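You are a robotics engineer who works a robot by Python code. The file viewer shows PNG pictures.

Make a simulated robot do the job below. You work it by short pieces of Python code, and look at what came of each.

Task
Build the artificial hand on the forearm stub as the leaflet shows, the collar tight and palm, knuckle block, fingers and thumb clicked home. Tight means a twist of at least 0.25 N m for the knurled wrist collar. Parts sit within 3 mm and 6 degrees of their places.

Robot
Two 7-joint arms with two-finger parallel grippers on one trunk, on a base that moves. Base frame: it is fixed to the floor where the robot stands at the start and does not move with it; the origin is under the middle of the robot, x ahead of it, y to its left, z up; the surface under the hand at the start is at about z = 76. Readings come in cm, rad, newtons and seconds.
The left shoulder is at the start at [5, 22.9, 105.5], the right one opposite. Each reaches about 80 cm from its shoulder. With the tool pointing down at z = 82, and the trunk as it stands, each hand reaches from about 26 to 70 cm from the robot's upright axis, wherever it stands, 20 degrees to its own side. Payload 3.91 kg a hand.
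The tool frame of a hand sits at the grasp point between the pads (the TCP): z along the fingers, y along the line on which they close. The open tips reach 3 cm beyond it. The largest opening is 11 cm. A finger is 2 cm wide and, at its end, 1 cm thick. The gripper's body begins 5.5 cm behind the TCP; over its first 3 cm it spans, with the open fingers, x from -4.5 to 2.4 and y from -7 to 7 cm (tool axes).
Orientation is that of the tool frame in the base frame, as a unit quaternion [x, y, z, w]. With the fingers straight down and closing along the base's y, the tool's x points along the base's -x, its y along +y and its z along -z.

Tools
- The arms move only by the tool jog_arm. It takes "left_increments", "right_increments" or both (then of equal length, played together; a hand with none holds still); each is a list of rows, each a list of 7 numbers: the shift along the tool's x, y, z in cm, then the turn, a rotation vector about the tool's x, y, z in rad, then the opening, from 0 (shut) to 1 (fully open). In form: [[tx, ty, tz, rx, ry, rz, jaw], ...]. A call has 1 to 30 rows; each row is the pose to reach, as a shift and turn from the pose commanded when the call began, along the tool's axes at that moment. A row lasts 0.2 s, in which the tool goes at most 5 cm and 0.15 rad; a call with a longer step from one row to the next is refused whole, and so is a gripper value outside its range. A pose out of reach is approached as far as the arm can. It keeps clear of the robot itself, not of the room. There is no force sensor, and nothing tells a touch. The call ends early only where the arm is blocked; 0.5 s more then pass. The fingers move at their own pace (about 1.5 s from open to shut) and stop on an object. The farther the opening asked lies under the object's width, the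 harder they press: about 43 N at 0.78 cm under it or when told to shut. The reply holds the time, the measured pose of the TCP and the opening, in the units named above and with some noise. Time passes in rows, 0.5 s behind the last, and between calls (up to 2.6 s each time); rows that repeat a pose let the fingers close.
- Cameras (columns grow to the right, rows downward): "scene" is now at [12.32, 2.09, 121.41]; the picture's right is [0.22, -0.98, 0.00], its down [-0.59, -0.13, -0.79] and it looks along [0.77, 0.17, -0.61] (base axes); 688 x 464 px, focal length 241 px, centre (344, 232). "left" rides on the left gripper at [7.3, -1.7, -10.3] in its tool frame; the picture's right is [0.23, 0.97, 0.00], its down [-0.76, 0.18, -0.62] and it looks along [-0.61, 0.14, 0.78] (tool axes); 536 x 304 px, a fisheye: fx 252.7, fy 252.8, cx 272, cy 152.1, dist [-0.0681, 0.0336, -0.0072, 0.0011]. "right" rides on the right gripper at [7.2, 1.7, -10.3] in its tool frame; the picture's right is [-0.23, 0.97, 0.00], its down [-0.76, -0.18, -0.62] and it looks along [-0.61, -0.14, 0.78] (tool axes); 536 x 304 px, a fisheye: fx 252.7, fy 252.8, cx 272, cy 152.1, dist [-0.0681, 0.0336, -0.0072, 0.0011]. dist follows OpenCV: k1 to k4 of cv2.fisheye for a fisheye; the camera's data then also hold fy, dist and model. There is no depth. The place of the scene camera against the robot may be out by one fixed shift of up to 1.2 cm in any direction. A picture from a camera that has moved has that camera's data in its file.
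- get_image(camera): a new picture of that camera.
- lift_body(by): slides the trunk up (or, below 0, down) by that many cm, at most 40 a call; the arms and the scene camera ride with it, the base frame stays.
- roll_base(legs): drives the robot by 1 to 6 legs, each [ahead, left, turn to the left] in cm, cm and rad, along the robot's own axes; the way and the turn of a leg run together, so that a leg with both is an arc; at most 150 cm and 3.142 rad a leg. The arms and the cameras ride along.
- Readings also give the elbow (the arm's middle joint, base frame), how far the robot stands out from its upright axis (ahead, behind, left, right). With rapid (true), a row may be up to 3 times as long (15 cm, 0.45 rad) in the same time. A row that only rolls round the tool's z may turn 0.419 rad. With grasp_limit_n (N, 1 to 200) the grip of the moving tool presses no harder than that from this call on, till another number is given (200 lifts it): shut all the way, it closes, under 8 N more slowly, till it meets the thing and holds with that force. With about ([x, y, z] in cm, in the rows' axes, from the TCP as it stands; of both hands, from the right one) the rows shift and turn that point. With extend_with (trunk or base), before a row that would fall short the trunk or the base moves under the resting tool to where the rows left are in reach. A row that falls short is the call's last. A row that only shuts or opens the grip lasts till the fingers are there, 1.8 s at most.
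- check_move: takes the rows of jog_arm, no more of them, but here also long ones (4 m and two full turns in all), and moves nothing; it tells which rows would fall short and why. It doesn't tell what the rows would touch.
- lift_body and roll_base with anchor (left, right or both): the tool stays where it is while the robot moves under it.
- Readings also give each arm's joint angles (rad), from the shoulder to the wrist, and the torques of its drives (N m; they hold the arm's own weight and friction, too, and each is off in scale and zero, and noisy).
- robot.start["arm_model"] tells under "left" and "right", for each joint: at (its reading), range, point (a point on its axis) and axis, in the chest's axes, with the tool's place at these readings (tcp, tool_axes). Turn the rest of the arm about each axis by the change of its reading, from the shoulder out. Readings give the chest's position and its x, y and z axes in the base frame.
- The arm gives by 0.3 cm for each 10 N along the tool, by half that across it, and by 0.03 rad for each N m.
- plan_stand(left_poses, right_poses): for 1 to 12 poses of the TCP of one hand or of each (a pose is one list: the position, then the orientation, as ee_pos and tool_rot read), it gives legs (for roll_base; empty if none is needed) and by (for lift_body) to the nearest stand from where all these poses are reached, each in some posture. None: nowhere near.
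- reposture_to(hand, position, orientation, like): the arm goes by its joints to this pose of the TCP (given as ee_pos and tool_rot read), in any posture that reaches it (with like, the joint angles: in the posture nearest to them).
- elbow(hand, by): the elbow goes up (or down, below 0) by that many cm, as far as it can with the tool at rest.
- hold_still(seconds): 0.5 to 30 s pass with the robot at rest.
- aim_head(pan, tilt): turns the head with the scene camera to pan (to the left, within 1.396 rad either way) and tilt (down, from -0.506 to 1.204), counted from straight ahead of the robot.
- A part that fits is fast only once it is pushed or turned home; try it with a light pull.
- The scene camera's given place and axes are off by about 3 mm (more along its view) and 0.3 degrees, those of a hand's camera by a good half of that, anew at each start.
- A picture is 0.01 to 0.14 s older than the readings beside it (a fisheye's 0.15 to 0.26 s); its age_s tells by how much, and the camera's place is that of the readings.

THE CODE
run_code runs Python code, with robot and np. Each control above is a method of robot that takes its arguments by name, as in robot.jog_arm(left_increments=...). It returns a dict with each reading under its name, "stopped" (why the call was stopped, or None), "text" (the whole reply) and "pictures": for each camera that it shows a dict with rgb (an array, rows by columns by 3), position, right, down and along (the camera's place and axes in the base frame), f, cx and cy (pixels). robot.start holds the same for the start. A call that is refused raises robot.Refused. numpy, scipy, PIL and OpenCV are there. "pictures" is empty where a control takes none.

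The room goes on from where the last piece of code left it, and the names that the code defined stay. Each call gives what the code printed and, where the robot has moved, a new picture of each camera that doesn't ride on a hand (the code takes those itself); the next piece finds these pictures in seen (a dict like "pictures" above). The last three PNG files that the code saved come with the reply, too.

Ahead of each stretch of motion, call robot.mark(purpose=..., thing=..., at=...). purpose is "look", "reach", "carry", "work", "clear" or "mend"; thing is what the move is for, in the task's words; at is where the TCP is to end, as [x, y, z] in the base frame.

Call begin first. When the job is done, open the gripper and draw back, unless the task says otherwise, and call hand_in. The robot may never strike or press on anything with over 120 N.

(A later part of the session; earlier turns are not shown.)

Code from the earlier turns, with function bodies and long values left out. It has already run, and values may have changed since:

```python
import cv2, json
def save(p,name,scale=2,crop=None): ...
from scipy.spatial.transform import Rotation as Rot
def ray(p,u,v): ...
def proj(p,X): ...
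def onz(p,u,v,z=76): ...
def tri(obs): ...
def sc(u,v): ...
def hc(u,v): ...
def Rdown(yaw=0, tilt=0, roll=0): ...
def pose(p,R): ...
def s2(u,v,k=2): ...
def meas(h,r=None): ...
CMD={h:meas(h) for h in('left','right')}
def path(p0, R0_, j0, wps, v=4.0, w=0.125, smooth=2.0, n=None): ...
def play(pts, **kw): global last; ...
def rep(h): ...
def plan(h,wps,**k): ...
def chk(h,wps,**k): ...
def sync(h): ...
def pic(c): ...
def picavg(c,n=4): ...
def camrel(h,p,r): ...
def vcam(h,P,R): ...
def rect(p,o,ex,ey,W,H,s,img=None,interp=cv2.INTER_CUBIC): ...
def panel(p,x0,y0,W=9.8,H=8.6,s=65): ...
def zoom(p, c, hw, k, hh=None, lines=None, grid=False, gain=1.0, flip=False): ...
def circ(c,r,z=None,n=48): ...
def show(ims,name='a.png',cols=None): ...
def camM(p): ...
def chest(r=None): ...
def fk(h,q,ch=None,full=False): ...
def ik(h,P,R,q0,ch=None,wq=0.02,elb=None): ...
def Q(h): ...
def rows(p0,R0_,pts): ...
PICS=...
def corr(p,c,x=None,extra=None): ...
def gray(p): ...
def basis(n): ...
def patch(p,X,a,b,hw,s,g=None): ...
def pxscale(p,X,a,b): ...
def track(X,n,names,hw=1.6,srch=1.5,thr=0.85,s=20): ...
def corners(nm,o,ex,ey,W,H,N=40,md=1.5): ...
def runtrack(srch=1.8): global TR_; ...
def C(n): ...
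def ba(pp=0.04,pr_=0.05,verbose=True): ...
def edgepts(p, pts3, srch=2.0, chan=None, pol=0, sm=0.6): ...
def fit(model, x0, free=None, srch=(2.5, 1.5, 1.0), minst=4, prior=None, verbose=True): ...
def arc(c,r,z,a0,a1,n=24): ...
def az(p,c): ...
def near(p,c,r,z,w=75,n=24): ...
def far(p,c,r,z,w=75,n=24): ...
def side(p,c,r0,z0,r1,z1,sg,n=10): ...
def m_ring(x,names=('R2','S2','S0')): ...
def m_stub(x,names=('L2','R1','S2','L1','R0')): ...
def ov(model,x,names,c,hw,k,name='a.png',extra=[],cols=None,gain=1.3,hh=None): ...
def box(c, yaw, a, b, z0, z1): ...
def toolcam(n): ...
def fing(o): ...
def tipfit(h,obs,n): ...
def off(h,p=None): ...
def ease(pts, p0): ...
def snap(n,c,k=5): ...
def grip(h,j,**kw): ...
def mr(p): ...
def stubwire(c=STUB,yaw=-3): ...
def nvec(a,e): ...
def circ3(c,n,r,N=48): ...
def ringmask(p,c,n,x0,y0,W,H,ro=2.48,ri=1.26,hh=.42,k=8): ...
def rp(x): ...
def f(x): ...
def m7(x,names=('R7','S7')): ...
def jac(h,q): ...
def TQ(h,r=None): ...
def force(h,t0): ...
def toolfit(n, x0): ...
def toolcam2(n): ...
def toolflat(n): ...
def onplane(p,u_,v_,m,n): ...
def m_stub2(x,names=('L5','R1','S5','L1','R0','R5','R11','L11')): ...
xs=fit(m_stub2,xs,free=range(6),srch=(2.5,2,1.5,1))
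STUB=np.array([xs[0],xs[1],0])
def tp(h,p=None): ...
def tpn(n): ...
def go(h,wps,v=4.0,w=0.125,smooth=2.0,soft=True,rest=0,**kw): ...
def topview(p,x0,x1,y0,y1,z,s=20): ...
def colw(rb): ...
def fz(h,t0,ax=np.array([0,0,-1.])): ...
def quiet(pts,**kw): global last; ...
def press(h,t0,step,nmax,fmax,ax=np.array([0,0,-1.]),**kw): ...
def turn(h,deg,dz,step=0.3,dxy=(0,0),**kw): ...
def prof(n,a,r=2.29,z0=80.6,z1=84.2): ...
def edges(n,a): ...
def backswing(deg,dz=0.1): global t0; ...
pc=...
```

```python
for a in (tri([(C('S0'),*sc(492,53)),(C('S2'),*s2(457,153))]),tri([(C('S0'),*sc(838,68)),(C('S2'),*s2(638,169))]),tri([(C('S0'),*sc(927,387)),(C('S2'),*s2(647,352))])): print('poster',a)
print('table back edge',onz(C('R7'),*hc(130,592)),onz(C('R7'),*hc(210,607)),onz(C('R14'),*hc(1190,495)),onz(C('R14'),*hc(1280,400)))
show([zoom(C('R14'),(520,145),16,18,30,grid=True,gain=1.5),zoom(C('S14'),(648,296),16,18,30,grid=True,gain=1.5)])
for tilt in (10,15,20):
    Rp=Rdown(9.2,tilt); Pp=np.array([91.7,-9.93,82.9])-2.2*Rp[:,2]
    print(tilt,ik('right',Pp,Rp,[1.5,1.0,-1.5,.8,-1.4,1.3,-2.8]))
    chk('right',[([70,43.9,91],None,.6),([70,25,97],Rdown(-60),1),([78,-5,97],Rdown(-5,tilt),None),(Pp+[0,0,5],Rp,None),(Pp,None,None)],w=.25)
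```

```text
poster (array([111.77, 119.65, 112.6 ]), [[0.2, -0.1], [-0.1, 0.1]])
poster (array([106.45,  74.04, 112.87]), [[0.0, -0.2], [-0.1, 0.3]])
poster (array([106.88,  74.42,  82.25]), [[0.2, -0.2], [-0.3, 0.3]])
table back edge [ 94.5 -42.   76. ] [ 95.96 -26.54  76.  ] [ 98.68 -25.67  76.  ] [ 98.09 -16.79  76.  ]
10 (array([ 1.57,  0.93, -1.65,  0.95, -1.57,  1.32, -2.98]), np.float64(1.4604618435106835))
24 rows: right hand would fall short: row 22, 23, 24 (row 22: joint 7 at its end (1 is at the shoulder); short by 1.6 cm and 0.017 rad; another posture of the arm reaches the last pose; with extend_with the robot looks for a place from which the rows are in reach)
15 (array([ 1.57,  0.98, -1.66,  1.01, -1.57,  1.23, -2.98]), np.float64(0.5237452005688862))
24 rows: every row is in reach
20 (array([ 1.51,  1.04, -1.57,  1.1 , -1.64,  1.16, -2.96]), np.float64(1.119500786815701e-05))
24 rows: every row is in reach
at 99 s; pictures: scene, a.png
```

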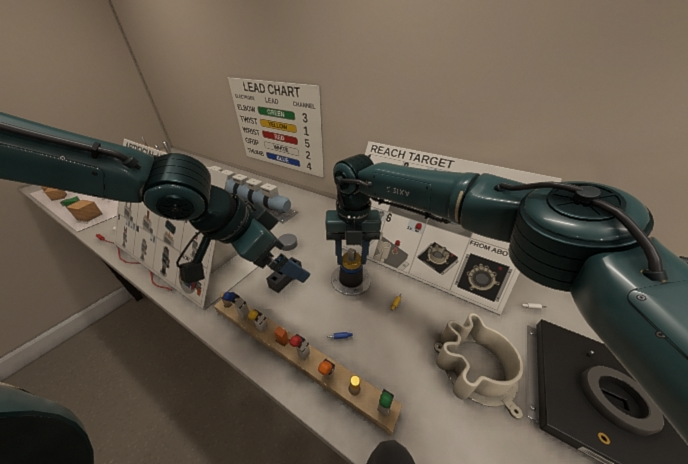

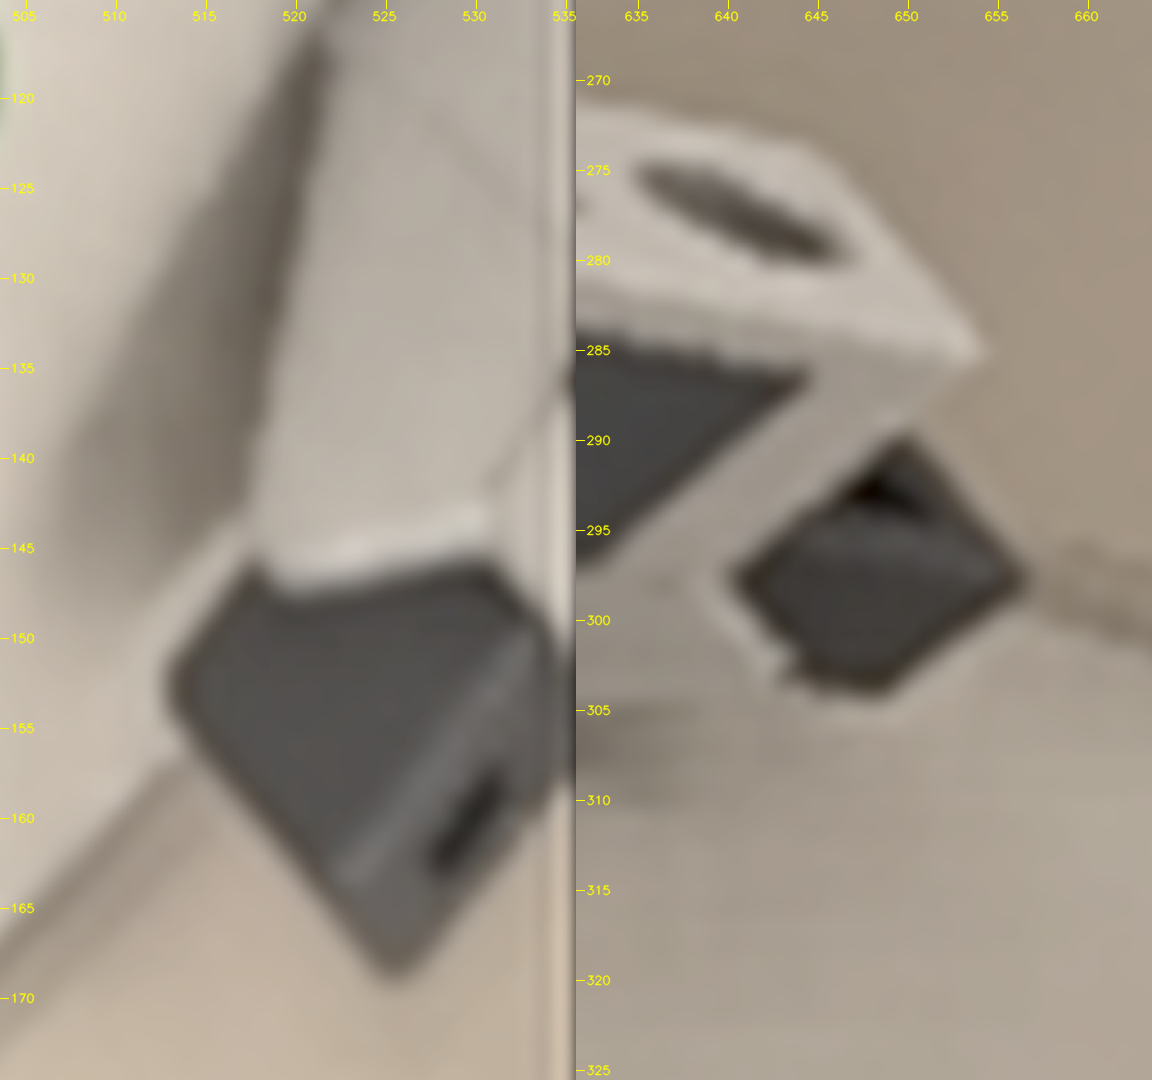

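```python
for a,b in (((656.5,297.8),(522,163.5)),((649.7,289.5),(525.7,169.3)),((642,296.5),(533,149.5)),((648.5,304),(512.7,152.5))): print(tri([(C('S14'),*a),(C('R14'),*b)]))
robot.mark(purpose='clear',thing='wrist collar',at=[70,43.9,91])
P,R=CMD['right']; quiet({'right':[(P,R,0.55)]})
Rp=Rdown(9.2,21); Pp=np.array([91.7,-9.93,82.9])-2.2*Rp[:,2]; print(Pp)
wp=[(P+[0,0,6],None,.6),([70,25,98],Rdown(-80,3),1),([77,-4,97],Rdown(-10,18),None),(Pp-5*Rp[:,2]+[-.5,0,0],Rp,None)]
robot.mark(purpose='reach',thing='palm',at=Pp.tolist())
go('right',wp,w=.22,rest=1,rapid=True)
p=snap('R28','right'); snap('L28','left'); snap('S28','scene'); print(off('right'))
save(p,'r.png',2.5)
print([edges('L28',a) for a in (120,135,150,165,180,200)])
ov(None,None,('L28','S28'),[70,43.9,83],4,640,cols=2)
```

```text
(array([ 91.51, -16.93,  80.58]), [[0.1, -0.0], [-0.0, -0.0]])
(array([ 93.83, -16.63,  80.63]), [[0.3, -0.2], [-0.2, -0.5]])
(array([ 90.79, -14.54,  80.57]), [[0.7, -0.6], [-0.5, -1.2]])
(array([ 91.54, -16.95,  78.37]), [[-0.1, 0.1], [0.1, 0.2]])
[ 90.92 -10.06  84.95]
right t 103.9 at [ 88.56 -10.48  89.58] err [-0.09 -0.14 -0.04] rot err(deg,base) [ 0.28 -0.13  0.06] open 11.0 q [1.737, 1.136, -1.763, 1.271, -1.576, 1.19, -2.896] elbow [52.97, -21.27, 107.73]
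(array([-0.09, -0.32,  0.08]), array([ 0.21, -0.3 ,  0.12]))
[(np.float64(82.1), np.float64(80.89), np.float64(1.21)), (np.float64(82.12), np.float64(80.99), np.float64(1.13)), (np.float64(82.14), np.float64(80.97), np.float64(1.17)), (np.float64(82.18), np.float64(81.02), np.float64(1.16)), (np.float64(82.08), np.float64(81.03), np.float64(1.05)), (np.float64(82.22), np.float64(81.03), np.float64(1.19))]
at 104 s; pictures: scene, r.png, a.png
```

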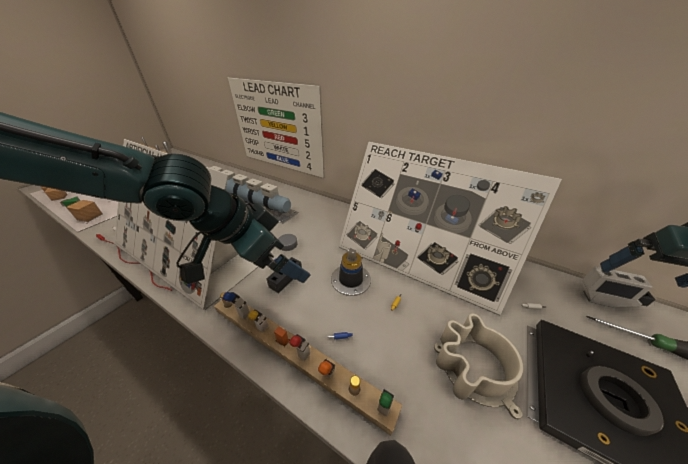

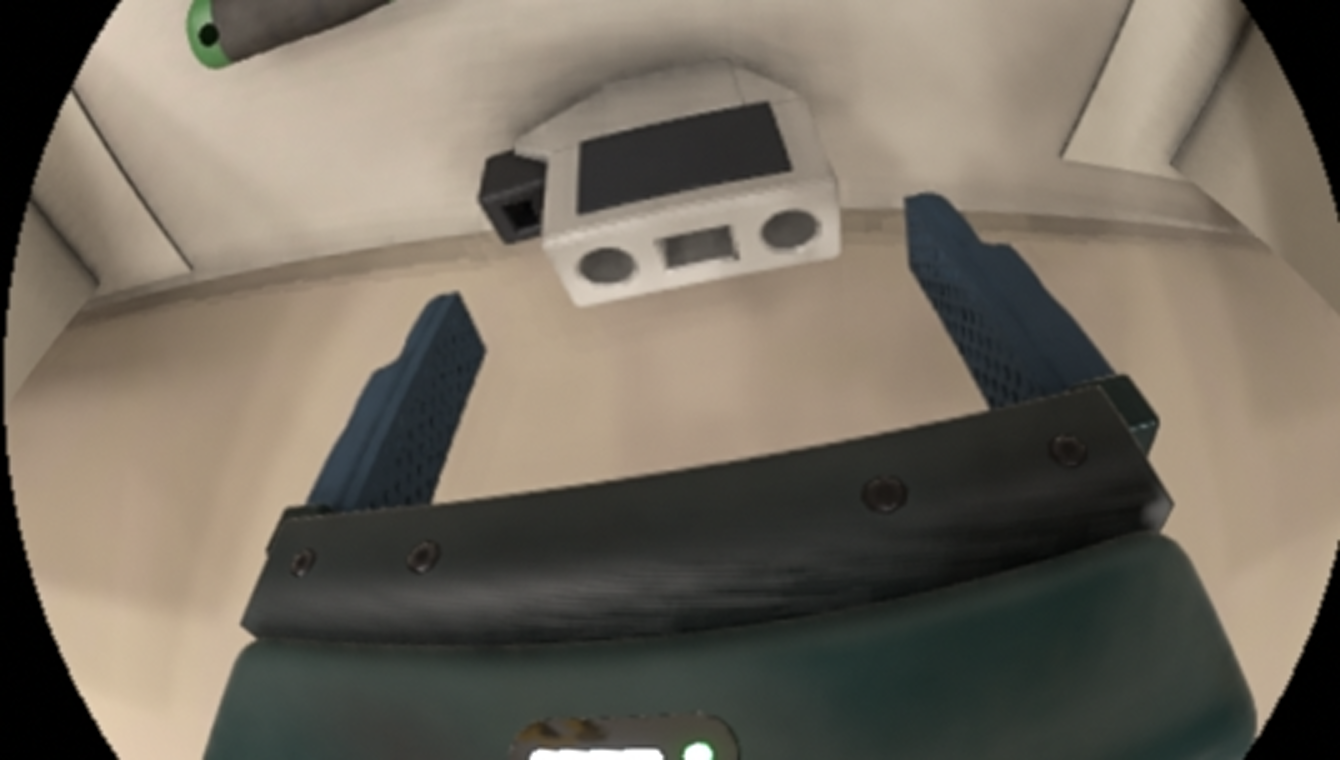

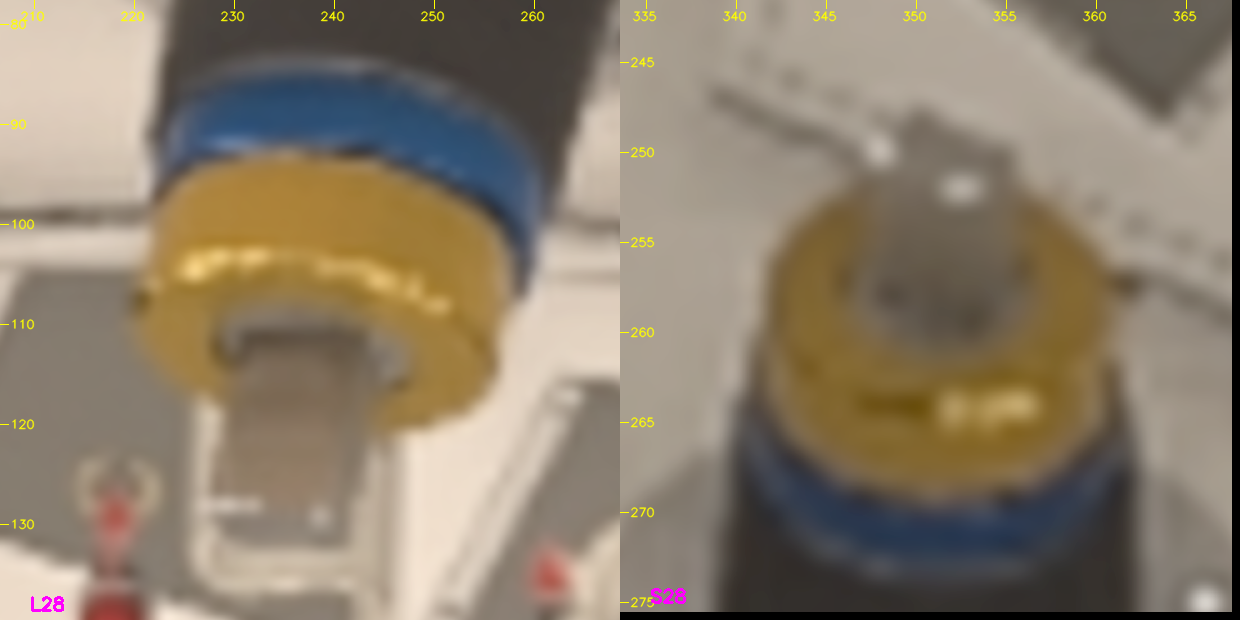

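```python
def frame(x,y,z,yaw): return np.array([x,y,z],float),Rot.from_euler('z',yaw,degrees=True).as_matrix()
def seg(a,b,n=12,m=0.12): t=np.linspace(m,1-m,n)[:,None]; return np.array(a,float)*(1-t)+np.array(b,float)*t
def T(F,L): return F[0]+np.asarray(L,float)@F[1].T
def palm_parts(d):
    hw,hd,hy,hr,sw,sd,pw,p1,p2,px=d
    return dict(back=seg([hd,-hw,0],[hd,hw,0]),left=seg([-hd,hw,0],[hd,hw,0],8,.2),right=seg([-hd,-hw,0],[hd,-hw,0],8,.2),
      h1=circ([0,hy,0],hr,n=20),h2=circ([0,-hy,0],hr,n=20),s1=seg([sd,-sw,0],[sd,sw,0],8),s2=seg([-sd,-sw,0],[-sd,sw,0],8),s3=seg([-sd,sw,0],[sd,sw,0],5,.25),s4=seg([-sd,-sw,0],[sd,-sw,0],5,.25),
      pt=seg([-px,-pw,p1],[-px,pw,p1]),pb=seg([-px,-pw,p2],[-px,pw,p2]),pl=seg([-px,pw,p1],[-px,pw,p2],8),pr=seg([-px,-pw,p1],[-px,-pw,p2],8))
use={'R28':'back right h1 h2 s1 s2 s3 s4 pt pb pl pr','R2':'h1 left','S28':'back h1 h2 pt pb pl pr','S14':'back h1 h2 pt pb pl pr','R1':'back pt pb pl pr h1 h2'}
def m_palm(x,names=('R28','R2','S14','R1')):
    F=frame(*x[:4]); pp=palm_parts(x[4:]); return [(C(n),T(F,pp[k])) for n in names for k in use[n].split()]
xp=fit(m_palm,[91.7,-9.93,84.05,9.2,4.45,1.6,2.85,.8,1.1,.55,3.3,-.9,-4.2,1.65],srch=(4,3,2,1.5,1))
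ov(m_palm,xp,('R28','R2','S14','R1'),[91.7,-10,82],7.5,700,cols=2,hh=5.5)
```

```text
fit [91.715, -9.844, 84.157, 8.753, 4.296, 1.639, 2.787, 0.828, 1.042, 0.68, 3.172, -0.645, -4.295, 1.714] n 317 med 0.22
at 104 s; pictures: a.png
```

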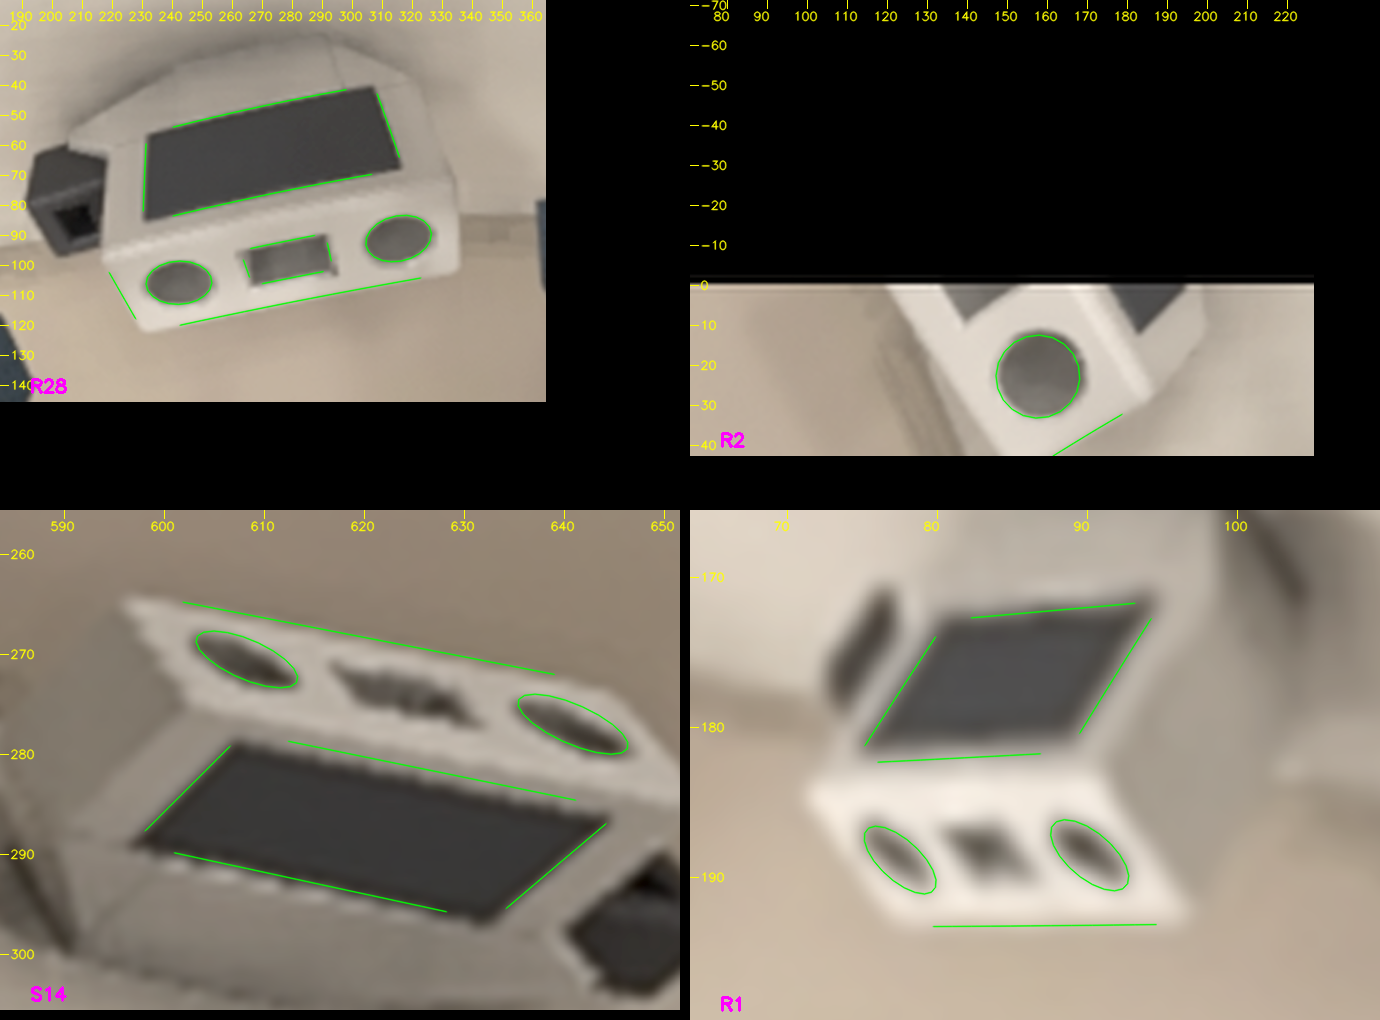

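```python
Rp=Rdown(8.8,21); Pp=np.array([91.72,-9.84,82.85])-1.5*Rp[:,2]; o=np.array([-0.12,-0.2,0.0])
go('right',[(Pp-o-2.5*Rp[:,2],Rp,None),(Pp-o,Rp,0.93)],v=2.5,smooth=1.2,soft=False)
grip('right',0.0,grasp_limit_n=30)
snap('R29','right'); snap('S29','scene'); print(off('right'))
robot.mark(purpose='carry',thing='palm',at=[69.4,43.9,92])
go('right',[(Pp-o+[-.3,0,3],None,None)],v=1.5,smooth=1.2)
snap('R30','right'); snap('S30','scene')
save(C('R29'),'a.png',2); save(C('R30'),'r.png',2)
```

```text
right t 105.3 at [91.16 -9.65 84.15] err [-0.15  0.07 -0.1 ] rot err(deg,base) [-0.19 -0.28 -0.09] open 10.21 q [1.606, 1.028, -1.77, 1.112, -1.559, 1.066, -2.929] elbow [55.73, -18.45, 105.74]
right t 106.2 at [91.18 -9.69 84.16] err [-0.13  0.03 -0.09] rot err(deg,base) [-0.1  -0.28  0.04] open 8.77 q [1.606, 1.028, -1.768, 1.11, -1.559, 1.066, -2.93] elbow [55.73, -18.45, 105.74]
(array([-0.07, -0.17, -0.09]), array([-0.17, -0.18, -0.09]))
right t 107.4 at [90.89 -9.77 87.29] err [-0.12 -0.05  0.04] rot err(deg,base) [-0.19 -0.28 -0.09] open 8.77 q [1.662, 1.045, -1.751, 1.141, -1.569, 1.138, -2.922] elbow [55.23, -18.89, 107.0]
at 107 s; pictures: scene, a.png, r.png
```

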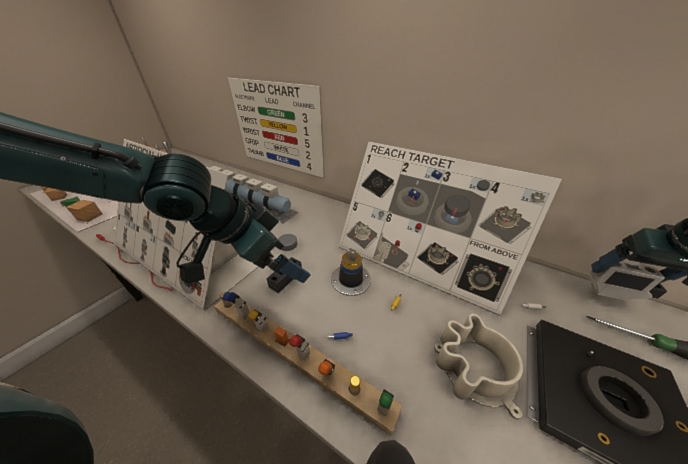

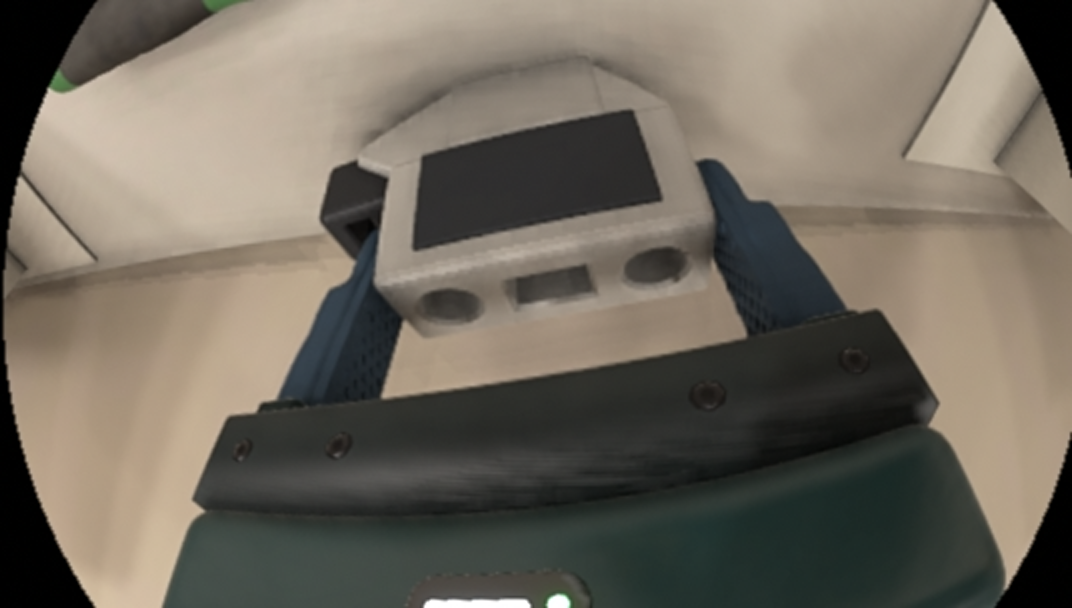

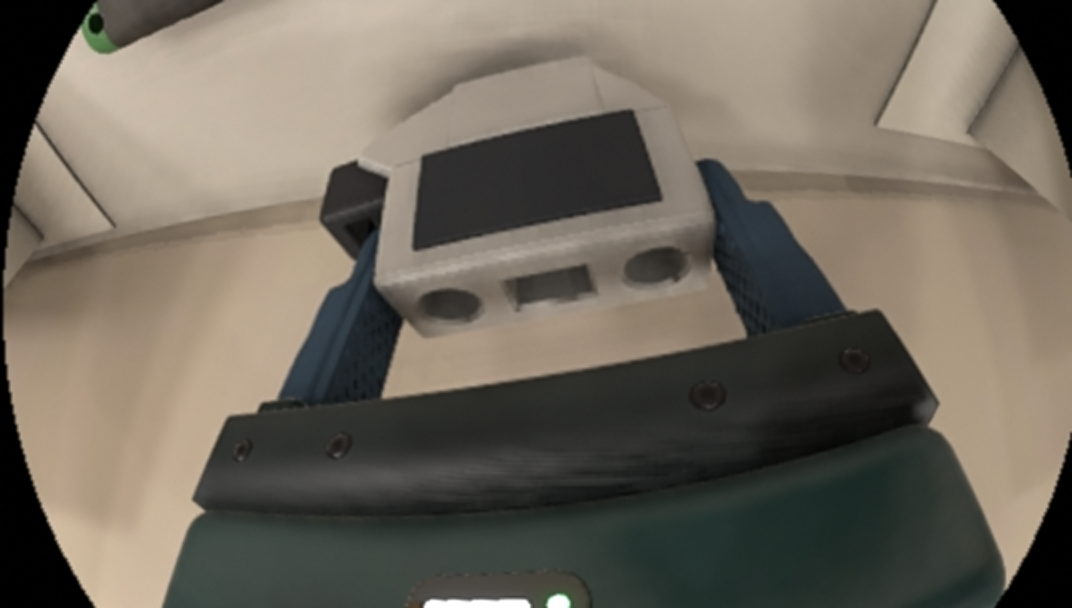

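```python
PD=xp[4:].copy()
for n in('R29','R30'): use[n]='h1 h2 s1 s3 s4 pt pb pl pr'
use['S29']='pt pb pl pr'
xp2=fit(lambda x:m_palm(x,('R28','R29')),xp,free=[0,1,3,4,5,6,7,8,9,10,11,12,13],srch=(4,2,1.5,1))
xp3=fit(lambda x:m_palm(x,('R29',)),xp2,free=[0,1,2,3],srch=(3,2,1)); PD=xp2[4:].copy()
P,R=tpn('R29'); F=frame(*xp3[:4]); palmT=(R.T@(F[0]-P),R.T@F[1]); print(palmT[0],np.degrees(Rot.from_matrix(palmT[1]).as_rotvec()))
# tenon
def m_ten(x,names):
    F=frame(x[0],x[1],x[2],x[3]); a,b=x[4:6]; K=[[a,b,0],[a,-b,0],[-a,-b,0],[-a,b,0]]
    return [(C(n),T(F,seg(K[i],K[(i+1)%4],8,.2))) for n in names for i in range(4)]
ims=[]
for n in('R13','R22','R24','R25','R26','R27'):
    print(n,end=' '); x=fit(lambda x:m_ten(x,(n,)),[STUB[0],STUB[1],86.0,-3,.5,.75],free=[0,1,3,4,5],srch=(3,2,1.5,1))
    ims.append(zoom(C(n),proj(C(n),[STUB[0],STUB[1],86]),28,8,lines=[m[1] for m in m_ten(x,(n,))]))
show(ims,cols=3)
# flange screws
for n,pts in(('R5',[hc(587,36),hc(745,33)]),('R11',[(237.5,34),(300,24)]),('R17',[(230,61),(314.5,57)])):
    a,b=[onz(C(n),*q,76.7) for q in pts]; print(n,a,b,np.degrees(np.arctan2(*(a-b)[1::-1]))%45-45)
```

```text
fit [91.716, -9.824, 84.157, 8.614, 4.315, 1.658, 2.801, 0.83, 1.122, 0.671, 3.297, -0.919, -4.682, 1.454] n 198 med 0.16
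fit [91.7, -9.821, 84.16, 8.601, 4.315, 1.658, 2.801, 0.83, 1.122, 0.671, 3.297, -0.919, -4.682, 1.454] n 91 med 0.24
[-0.43 -0.    0.17] [   0.21 -158.85    0.24]
R13 fit [69.962, 43.914, 86.0, -4.017, 0.495, 0.783] n 32 med 0.15
R22 fit [69.888, 43.903, 86.0, -13.271, 0.534, 0.641] n 30 med 0.06
R24 fit [69.88, 43.871, 86.0, -5.064, 0.494, 0.738] n 30 med 0.18
R25 fit [69.878, 43.949, 86.0, -11.504, 0.556, 0.819] n 30 med 0.21
R26 fit [69.844, 43.882, 86.0, -9.753, 0.536, 0.775] n 32 med 0.15
R27 fit [69.982, 43.906, 86.0, -8.244, 0.532, 0.737] n 29 med 0.17
R5 [72.56 40.9  76.7 ] [66.79 41.23 76.7 ] -3.2952576130648623
R11 [66.78 41.32 76.7 ] [67.15 47.05 76.7 ] -3.628208159434024
R17 [72.69 40.88 76.7 ] [67.25 47.01 76.7 ] -3.410685885203968
at 107 s; pictures: a.png
```

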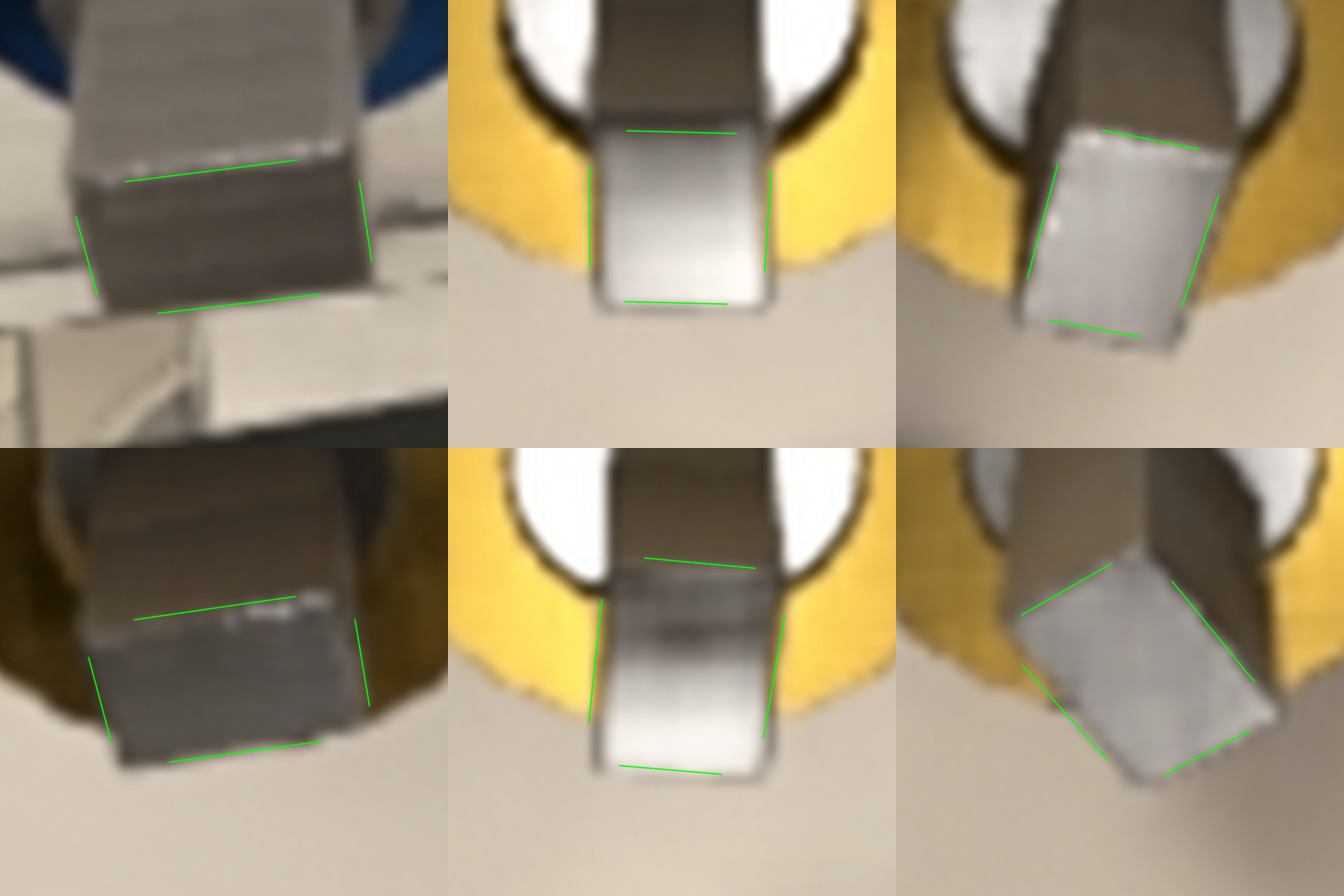

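```python
YAW=-3.5
def place(F,objT): R=F[1]@objT[1].T; return F[0]-R@objT[0],R
Ph,Rh=place(frame(STUB[0],STUB[1],86.7+8.1,YAW),palmT); o=np.array([-0.15,-0.05,0.0]); Ph=Ph-o; print(Ph)
wr=[([86,-10,93],None,None),([74,-2,99],Rdown(4,21),None),([69.5,18,99],Rh,None),(Ph+[0,-5,2],Rh,None),(Ph,Rh,None)]
pr=ease(plan('right',wr,v=3.5),None); pr+=[pr[-1]]
pl=plan('left',[([57,56.8,91.5],Rdown(-46,39),None)],n=8)
pl+=[pl[-1]]*(len(pr)-len(pl))
print(len(pr),robot.check_move(left_increments=rows(*CMD['left'],pl),right_increments=rows(*CMD['right'],pr))['text'])
play({'left':pl,'right':pr})
snap('R31','right'); snap('L31','left'); snap('S31','scene'); t0=TQ('right')
P,R=tpn('R31'); Fp=(P+R@palmT[0],R@palmT[1]); print(Fp[0]-STUB,np.degrees(Rot.from_matrix(Fp[1]).as_rotvec()))
def palmwire(F,H=8.1):
    pp=palm_parts(PD); return [T(F,pp[k]) for k in('h1','h2','s1','s2','s3','s4')]+[T(F,[[-1.7,-4.4,0],[-1.7,4.4,0],[1.7,4.4,0],[1.7,-4.4,0],[-1.7,-4.4,0]]),T(F,[[-1.7,-2.4,-H],[-1.7,2.4,-H],[1.7,2.4,-H],[1.7,-2.4,-H],[-1.7,-2.4,-H]])]
ov(None,None,('R31','L31','S31'),[70,43.9,88],8,520,extra=stubwire(STUB,YAW)+[circ(STUB,3.055,76.65)]+palmwire(Fp))
save(C('L31'),'l.png',2)
```

```text
[69.58 44.02 94.8 ]
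25 every row is in reach
left t 112.7 at [57.06 56.78 91.55] err [ 0.06 -0.02  0.05] rot err(deg,base) [ 0.27  0.17 -0.04] open 11.0 q [-0.705, 1.936, 0.592, 2.058, 2.115, -0.707, -0.583] elbow [21.15, 75.73, 113.7]
right t 112.7 at [69.45 44.17 94.6 ] err [-0.13  0.15 -0.2 ] rot err(deg,base) [ 0.02  0.05 -0.02] open 8.77 q [1.836, -0.131, -1.712, 1.138, -1.628, 1.531, -1.559] elbow [58.78, 14.63, 113.41]
[ 0.1   0.05 94.77] [-0.08 -0.17 -3.6 ]
at 113 s; pictures: scene, a.png, l.png
```

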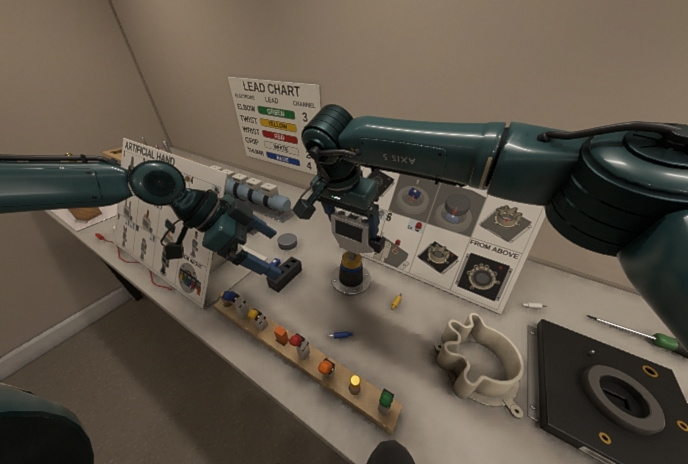

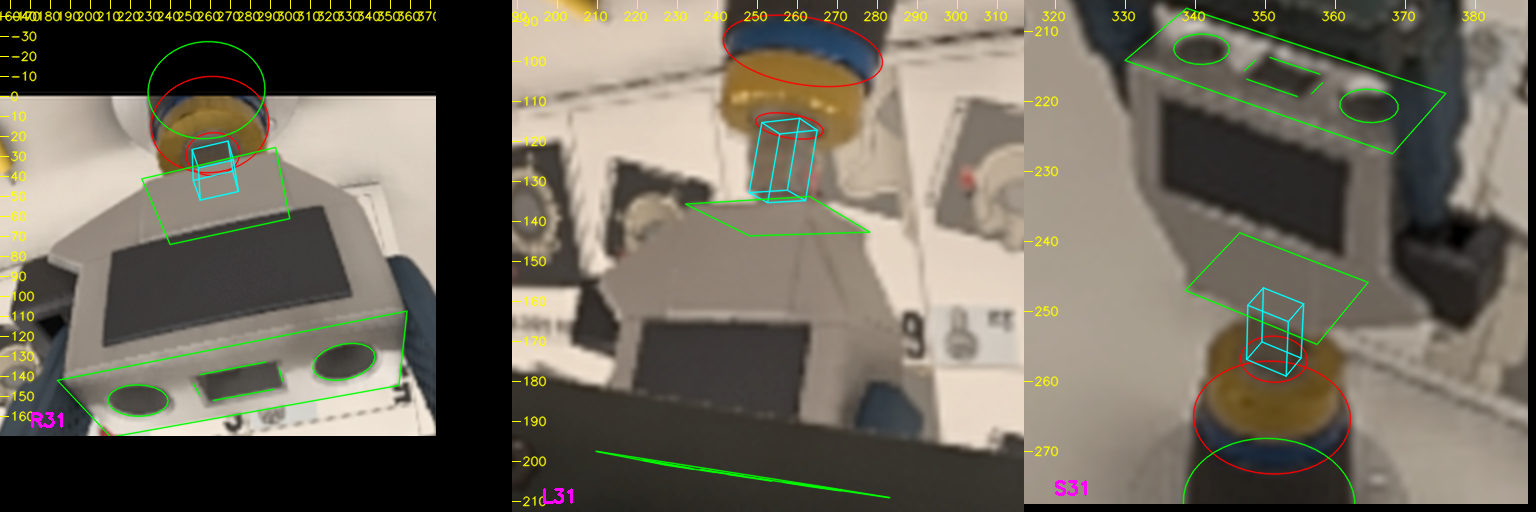

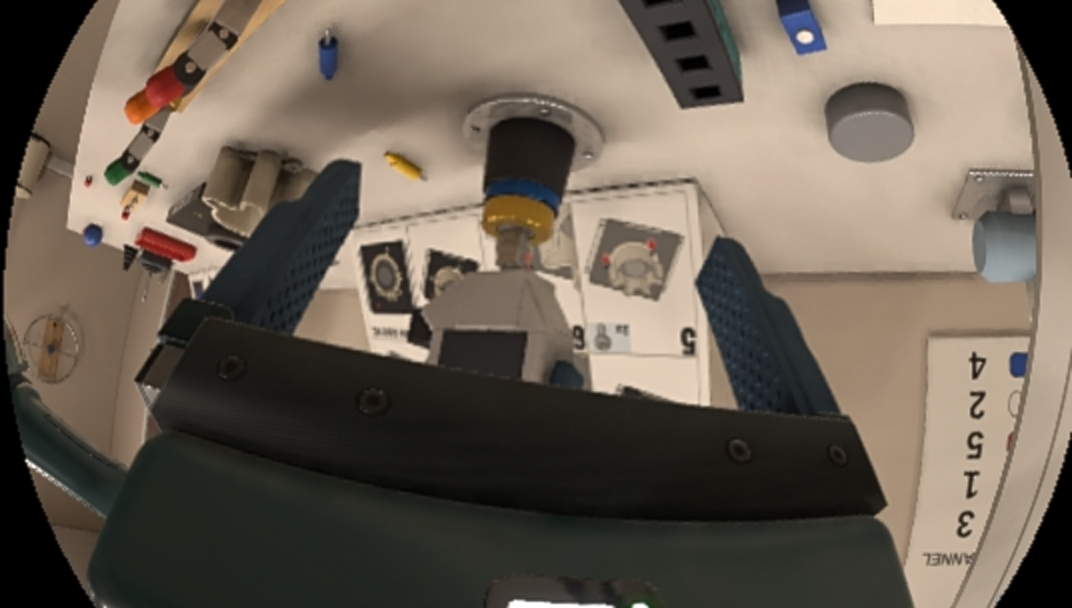

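```python
use['R31']='h1 h2 s1 s3 s4 pt pb pl pr'; use['S31']='pt pb pl pr h1 h2'; use['L31']='pb pl2 pr2'
_pp=palm_parts
def m_palm2(x,names=('R31','S31','L31')):
    F=frame(*x[:4]); pp=palm_parts(x[4:]); pp['pl2']=pp['pl'][4:]; pp['pr2']=pp['pr'][5:]
    return [(C(n),T(F,pp[k])) for n in names for k in use[n].split()]
x0=np.r_[Fp[0],YAW,PD]; x0[13]=1.7; x0[11]=-0.72; x0[12]=-4.4
x1=fit(m_palm2,x0,free=[0,1,2,3,6,7,8,9,10,11,12,13],srch=(2.5,2,1.5,1)); print(x1[:3]-STUB)
for n in('L31','S31'):
    print(n,end=' '); fit(lambda x:[m for m in m_stub2(x,(n,))[:3]],xs,free=[0,1],srch=(2,1.5,1))
ov(m_palm2,x1,('R31','L31','S31'),[70,43.9,90.5],6.5,520)
```

```text
fit [70.056, 44.027, 94.716, -3.536, 4.315, 1.658, 2.816, 0.828, 1.051, 0.682, 3.203, -0.648, -4.316, 1.765] n 193 med 0.18
[ 0.16  0.08 94.72]
L31 fit [69.752, 43.977, 3.055, 76.648, 2.683, 80.9, 4.8, 76.4] n 43 med 0.11
S31 fit [69.943, 43.955, 3.055, 76.648, 2.683, 80.9, 4.8, 76.4] n 44 med 0.1
at 113 s; pictures: a.png
```

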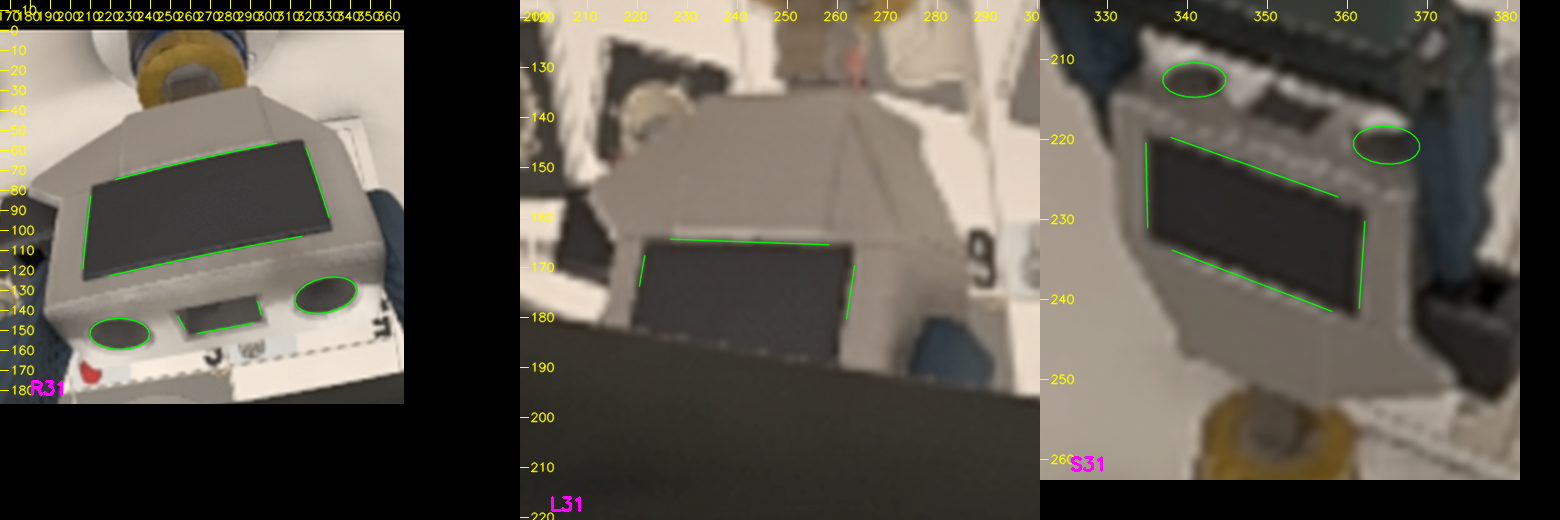

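```python
PD=x1[4:].copy()
P=CMD['right'][0]+[-0.17,-0.07,-0.45]
go('right',[(P,None,None)],v=.3,smooth=0,soft=False); t0=TQ('right'); print(tp('right')[0])
press('right',t0,0.45,3,5)
snap('R32','right'); snap('L32','left'); snap('S32','scene')
P,R=tpn('R32'); Fp=(P+R@palmT[0],R@palmT[1]); print(Fp[0]-STUB)
ov(None,None,('R32','L32','S32'),[70,43.9,87],7,520,extra=stubwire(STUB,YAW)+palmwire(Fp))
```

```text
right t 113.3 at [69.38 44.05 94.22] err [-0.03  0.1  -0.13] rot err(deg,base) [-0.1  -0.19 -0.05] open 8.77 q [1.831, -0.127, -1.717, 1.155, -1.634, 1.525, -1.546] elbow [59.01, 14.73, 112.96]
[69.43 43.99 94.35]
cmd [69.41 43.95 93.9 ] meas [69.37 43.94 93.84] cam [69.31 43.86 93.93] lag -0.06 F 1.8 [ 0.92  0.31 -1.8  -0.16  0.03 -0.03] open 8.77
cmd [69.41 43.95 93.45] meas [69.28 44.   93.4 ] cam [69.33 43.82 93.42] lag -0.05 F 2.3 [-0.5  -0.03 -2.34 -0.23  0.15 -0.05] open 8.77
cmd [69.41 43.95 93.  ] meas [69.33 43.97 92.85] cam [69.35 43.84 92.88] lag -0.15 F 0.9 [ 1.14  2.58 -0.89 -0.52  0.13 -0.16] open 8.77
[-0.07 -0.13 92.88]
at 115 s; pictures: scene, a.png
```

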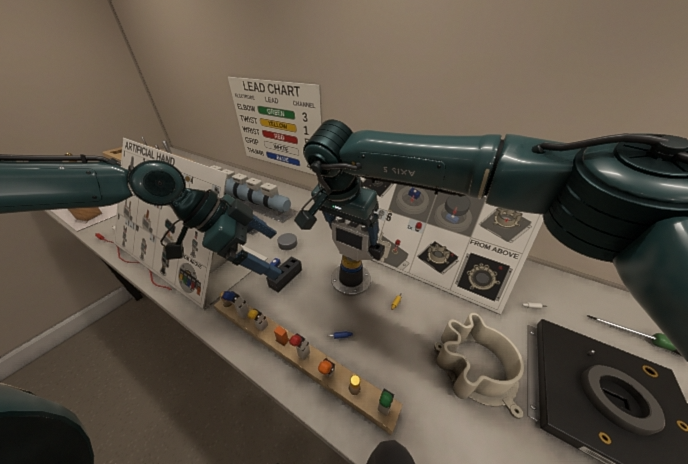

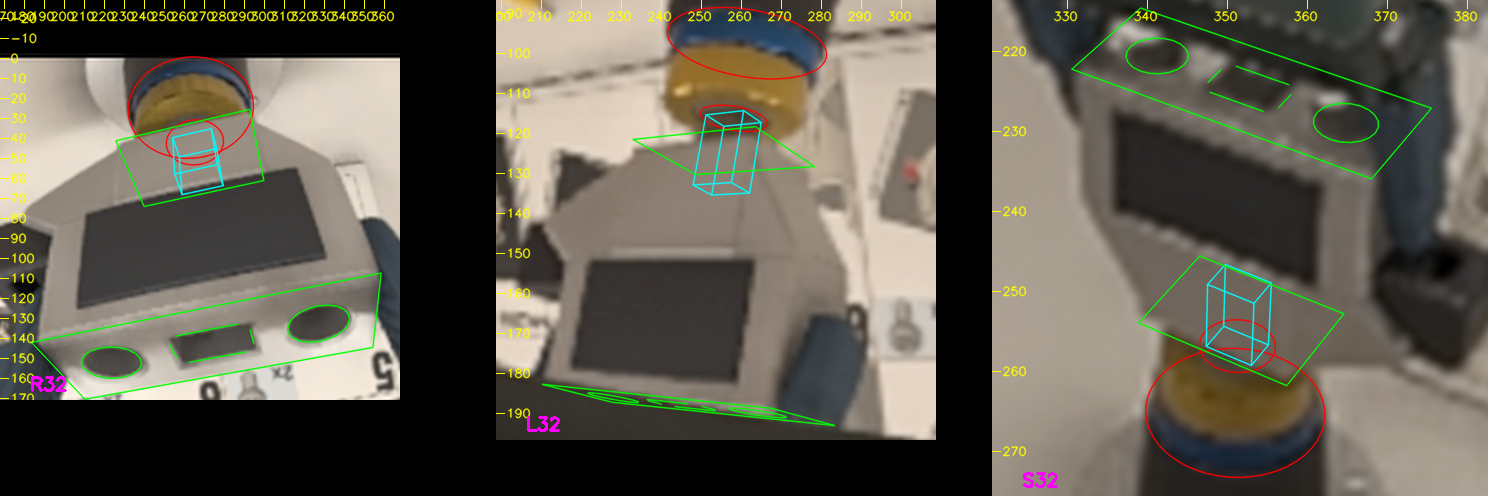

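```python
robot.mark(purpose='work',thing='palm',at=[69.4,43.95,91.6])
press('right',t0,0.7,1,50,grasp_limit_n=200)
press('right',t0,0.35,6,28)
snap('R33','right'); snap('L33','left'); snap('S33','scene')
ov(None,None,('R33','L33','S33'),[70,43.9,87],7,520)
```

```text
cmd [69.41 43.95 92.3 ] meas [69.27 44.12 92.25] cam [69.31 43.88 92.27] lag -0.05 F 1.9 [ 1.34  2.15 -1.9  -0.32  0.07 -0.08] open 8.76
cmd [69.41 43.95 91.95] meas [69.35 43.89 91.89] cam [69.36 43.94 92.01] lag -0.06 F 1.4 [-0.09  1.12 -1.44 -0.24 -0.1  -0.09] open 8.76
cmd [69.41 43.95 91.6 ] meas [69.33 43.92 91.7 ] cam [69.29 43.87 91.77] lag 0.1 F 5.8 [-1.59 -0.99 -5.76  0.   -0.21 -0.02] open 8.76
cmd [69.41 43.95 91.25] meas [69.36 43.94 91.73] cam [69.34 43.82 91.82] lag 0.48 F 18.4 [  0.76   0.63 -18.43  -0.09  -0.44  -0.01] open 8.76
cmd [69.41 43.95 90.9 ] meas [69.35 43.94 91.73] cam [69.34 43.82 91.83] lag 0.83 F 29.7 [ -1.24  -0.54 -29.7   -0.08  -1.03  -0.06] open 8.76
at 119 s; pictures: scene, a.png
```

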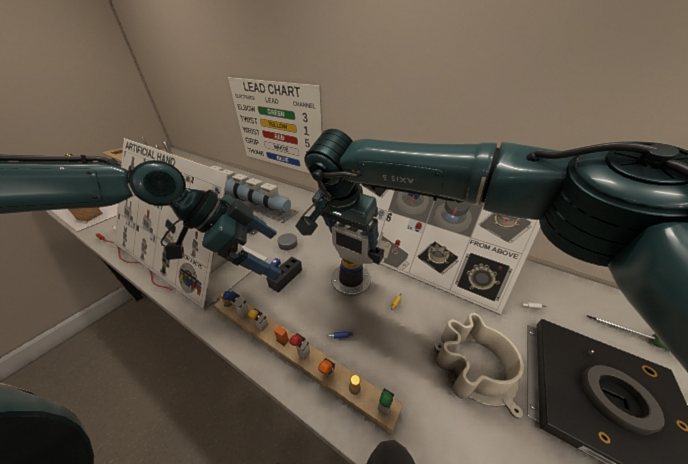

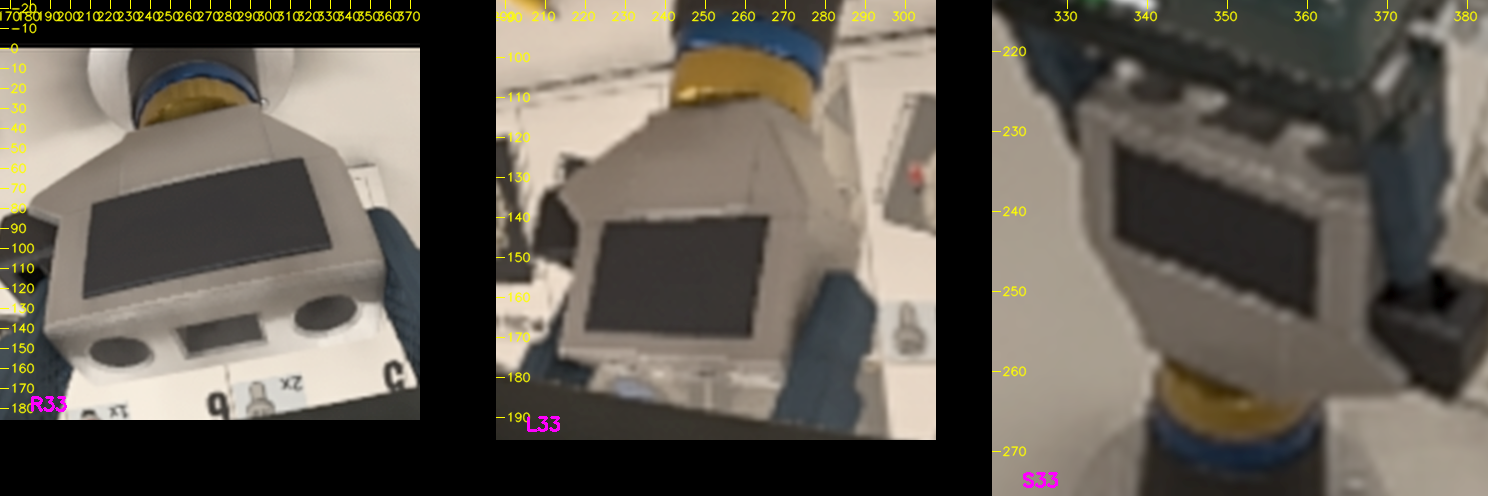

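```python
P=CMD['right'][0].copy(); P[2]=92.12
go('right',[(P,None,None)],v=.5,smooth=0,soft=False); print(fz('right',t0),tp('right')[0])
snap('L34','left')
a=gray(PICS['L33'][0]); b=gray(PICS['L34'][0])
def shift(a,b,x0,x1,y0,y1):
    w=np.eye(2,3,dtype=np.float32); w[:,2]=[4,4]; cc,w=cv2.findTransformECC(a[y0:y1,x0:x1].copy(),b[y0-4:y1+4,x0-4:x1+4].copy(),w,cv2.MOTION_TRANSLATION,(3,100,1e-6),None,3); return w[:,2]-4,round(cc,3)
print('palm',shift(a,b,222,268,128,150),'stub',shift(a,b,238,286,75,104))
```

```text
right t 119.6 at [69.43 44.08 91.8 ] err [ 0.02  0.13 -0.32] rot err(deg,base) [ 0.13 -0.06 -0.  ] open 8.76 q [1.794, -0.122, -1.744, 1.175, -1.66, 1.491, -1.522] elbow [59.21, 14.3, 112.02]
(np.float64(-1.6260645133614895), array([-2.83, -1.96,  1.63,  0.08, -0.2 ,  0.03])) [69.44 43.88 91.84]
palm (array([-0.01,  0.73], dtype=float32), 0.992) stub (array([-0.16,  0.18], dtype=float32), 0.996)
at 120 s; pictures: scene
```

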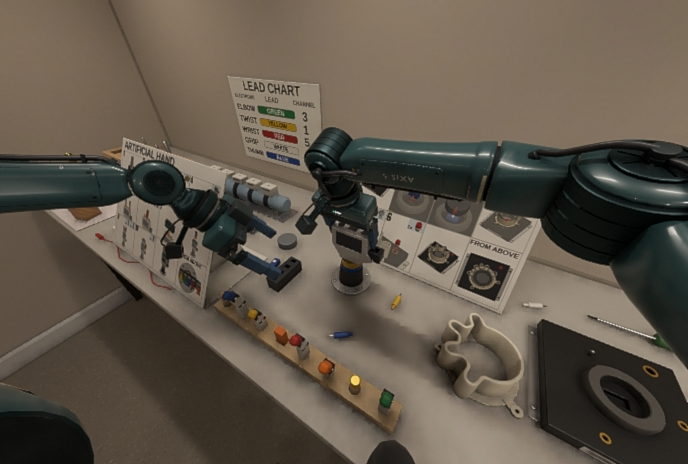

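```python
P=CMD['right'][0].copy(); P[2]=92.38
go('right',[(P,None,None)],v=.5,smooth=0,soft=False); print(fz('right',t0),tp('right')[0])
snap('L35','left'); b=gray(PICS['L35'][0])
print('palm',shift(a,b,222,268,128,150),'stub',shift(a,b,238,286,75,104))
```

```text
right t 119.9 at [69.43 44.08 91.8 ] err [ 0.02  0.13 -0.58] rot err(deg,base) [ 0.13 -0.06 -0.  ] open 8.76 q [1.796, -0.122, -1.744, 1.176, -1.66, 1.491, -1.52] elbow [59.21, 14.3, 112.02]
(np.float64(-11.844584044444904), array([-3.73, -2.06, 11.84, -0.03,  0.14,  0.06])) [69.44 43.88 91.84]
palm (array([-0.47,  0.64], dtype=float32), 0.991) stub (array([-0.49,  0.06], dtype=float32), 0.996)
at 120 s; pictures: scene
```

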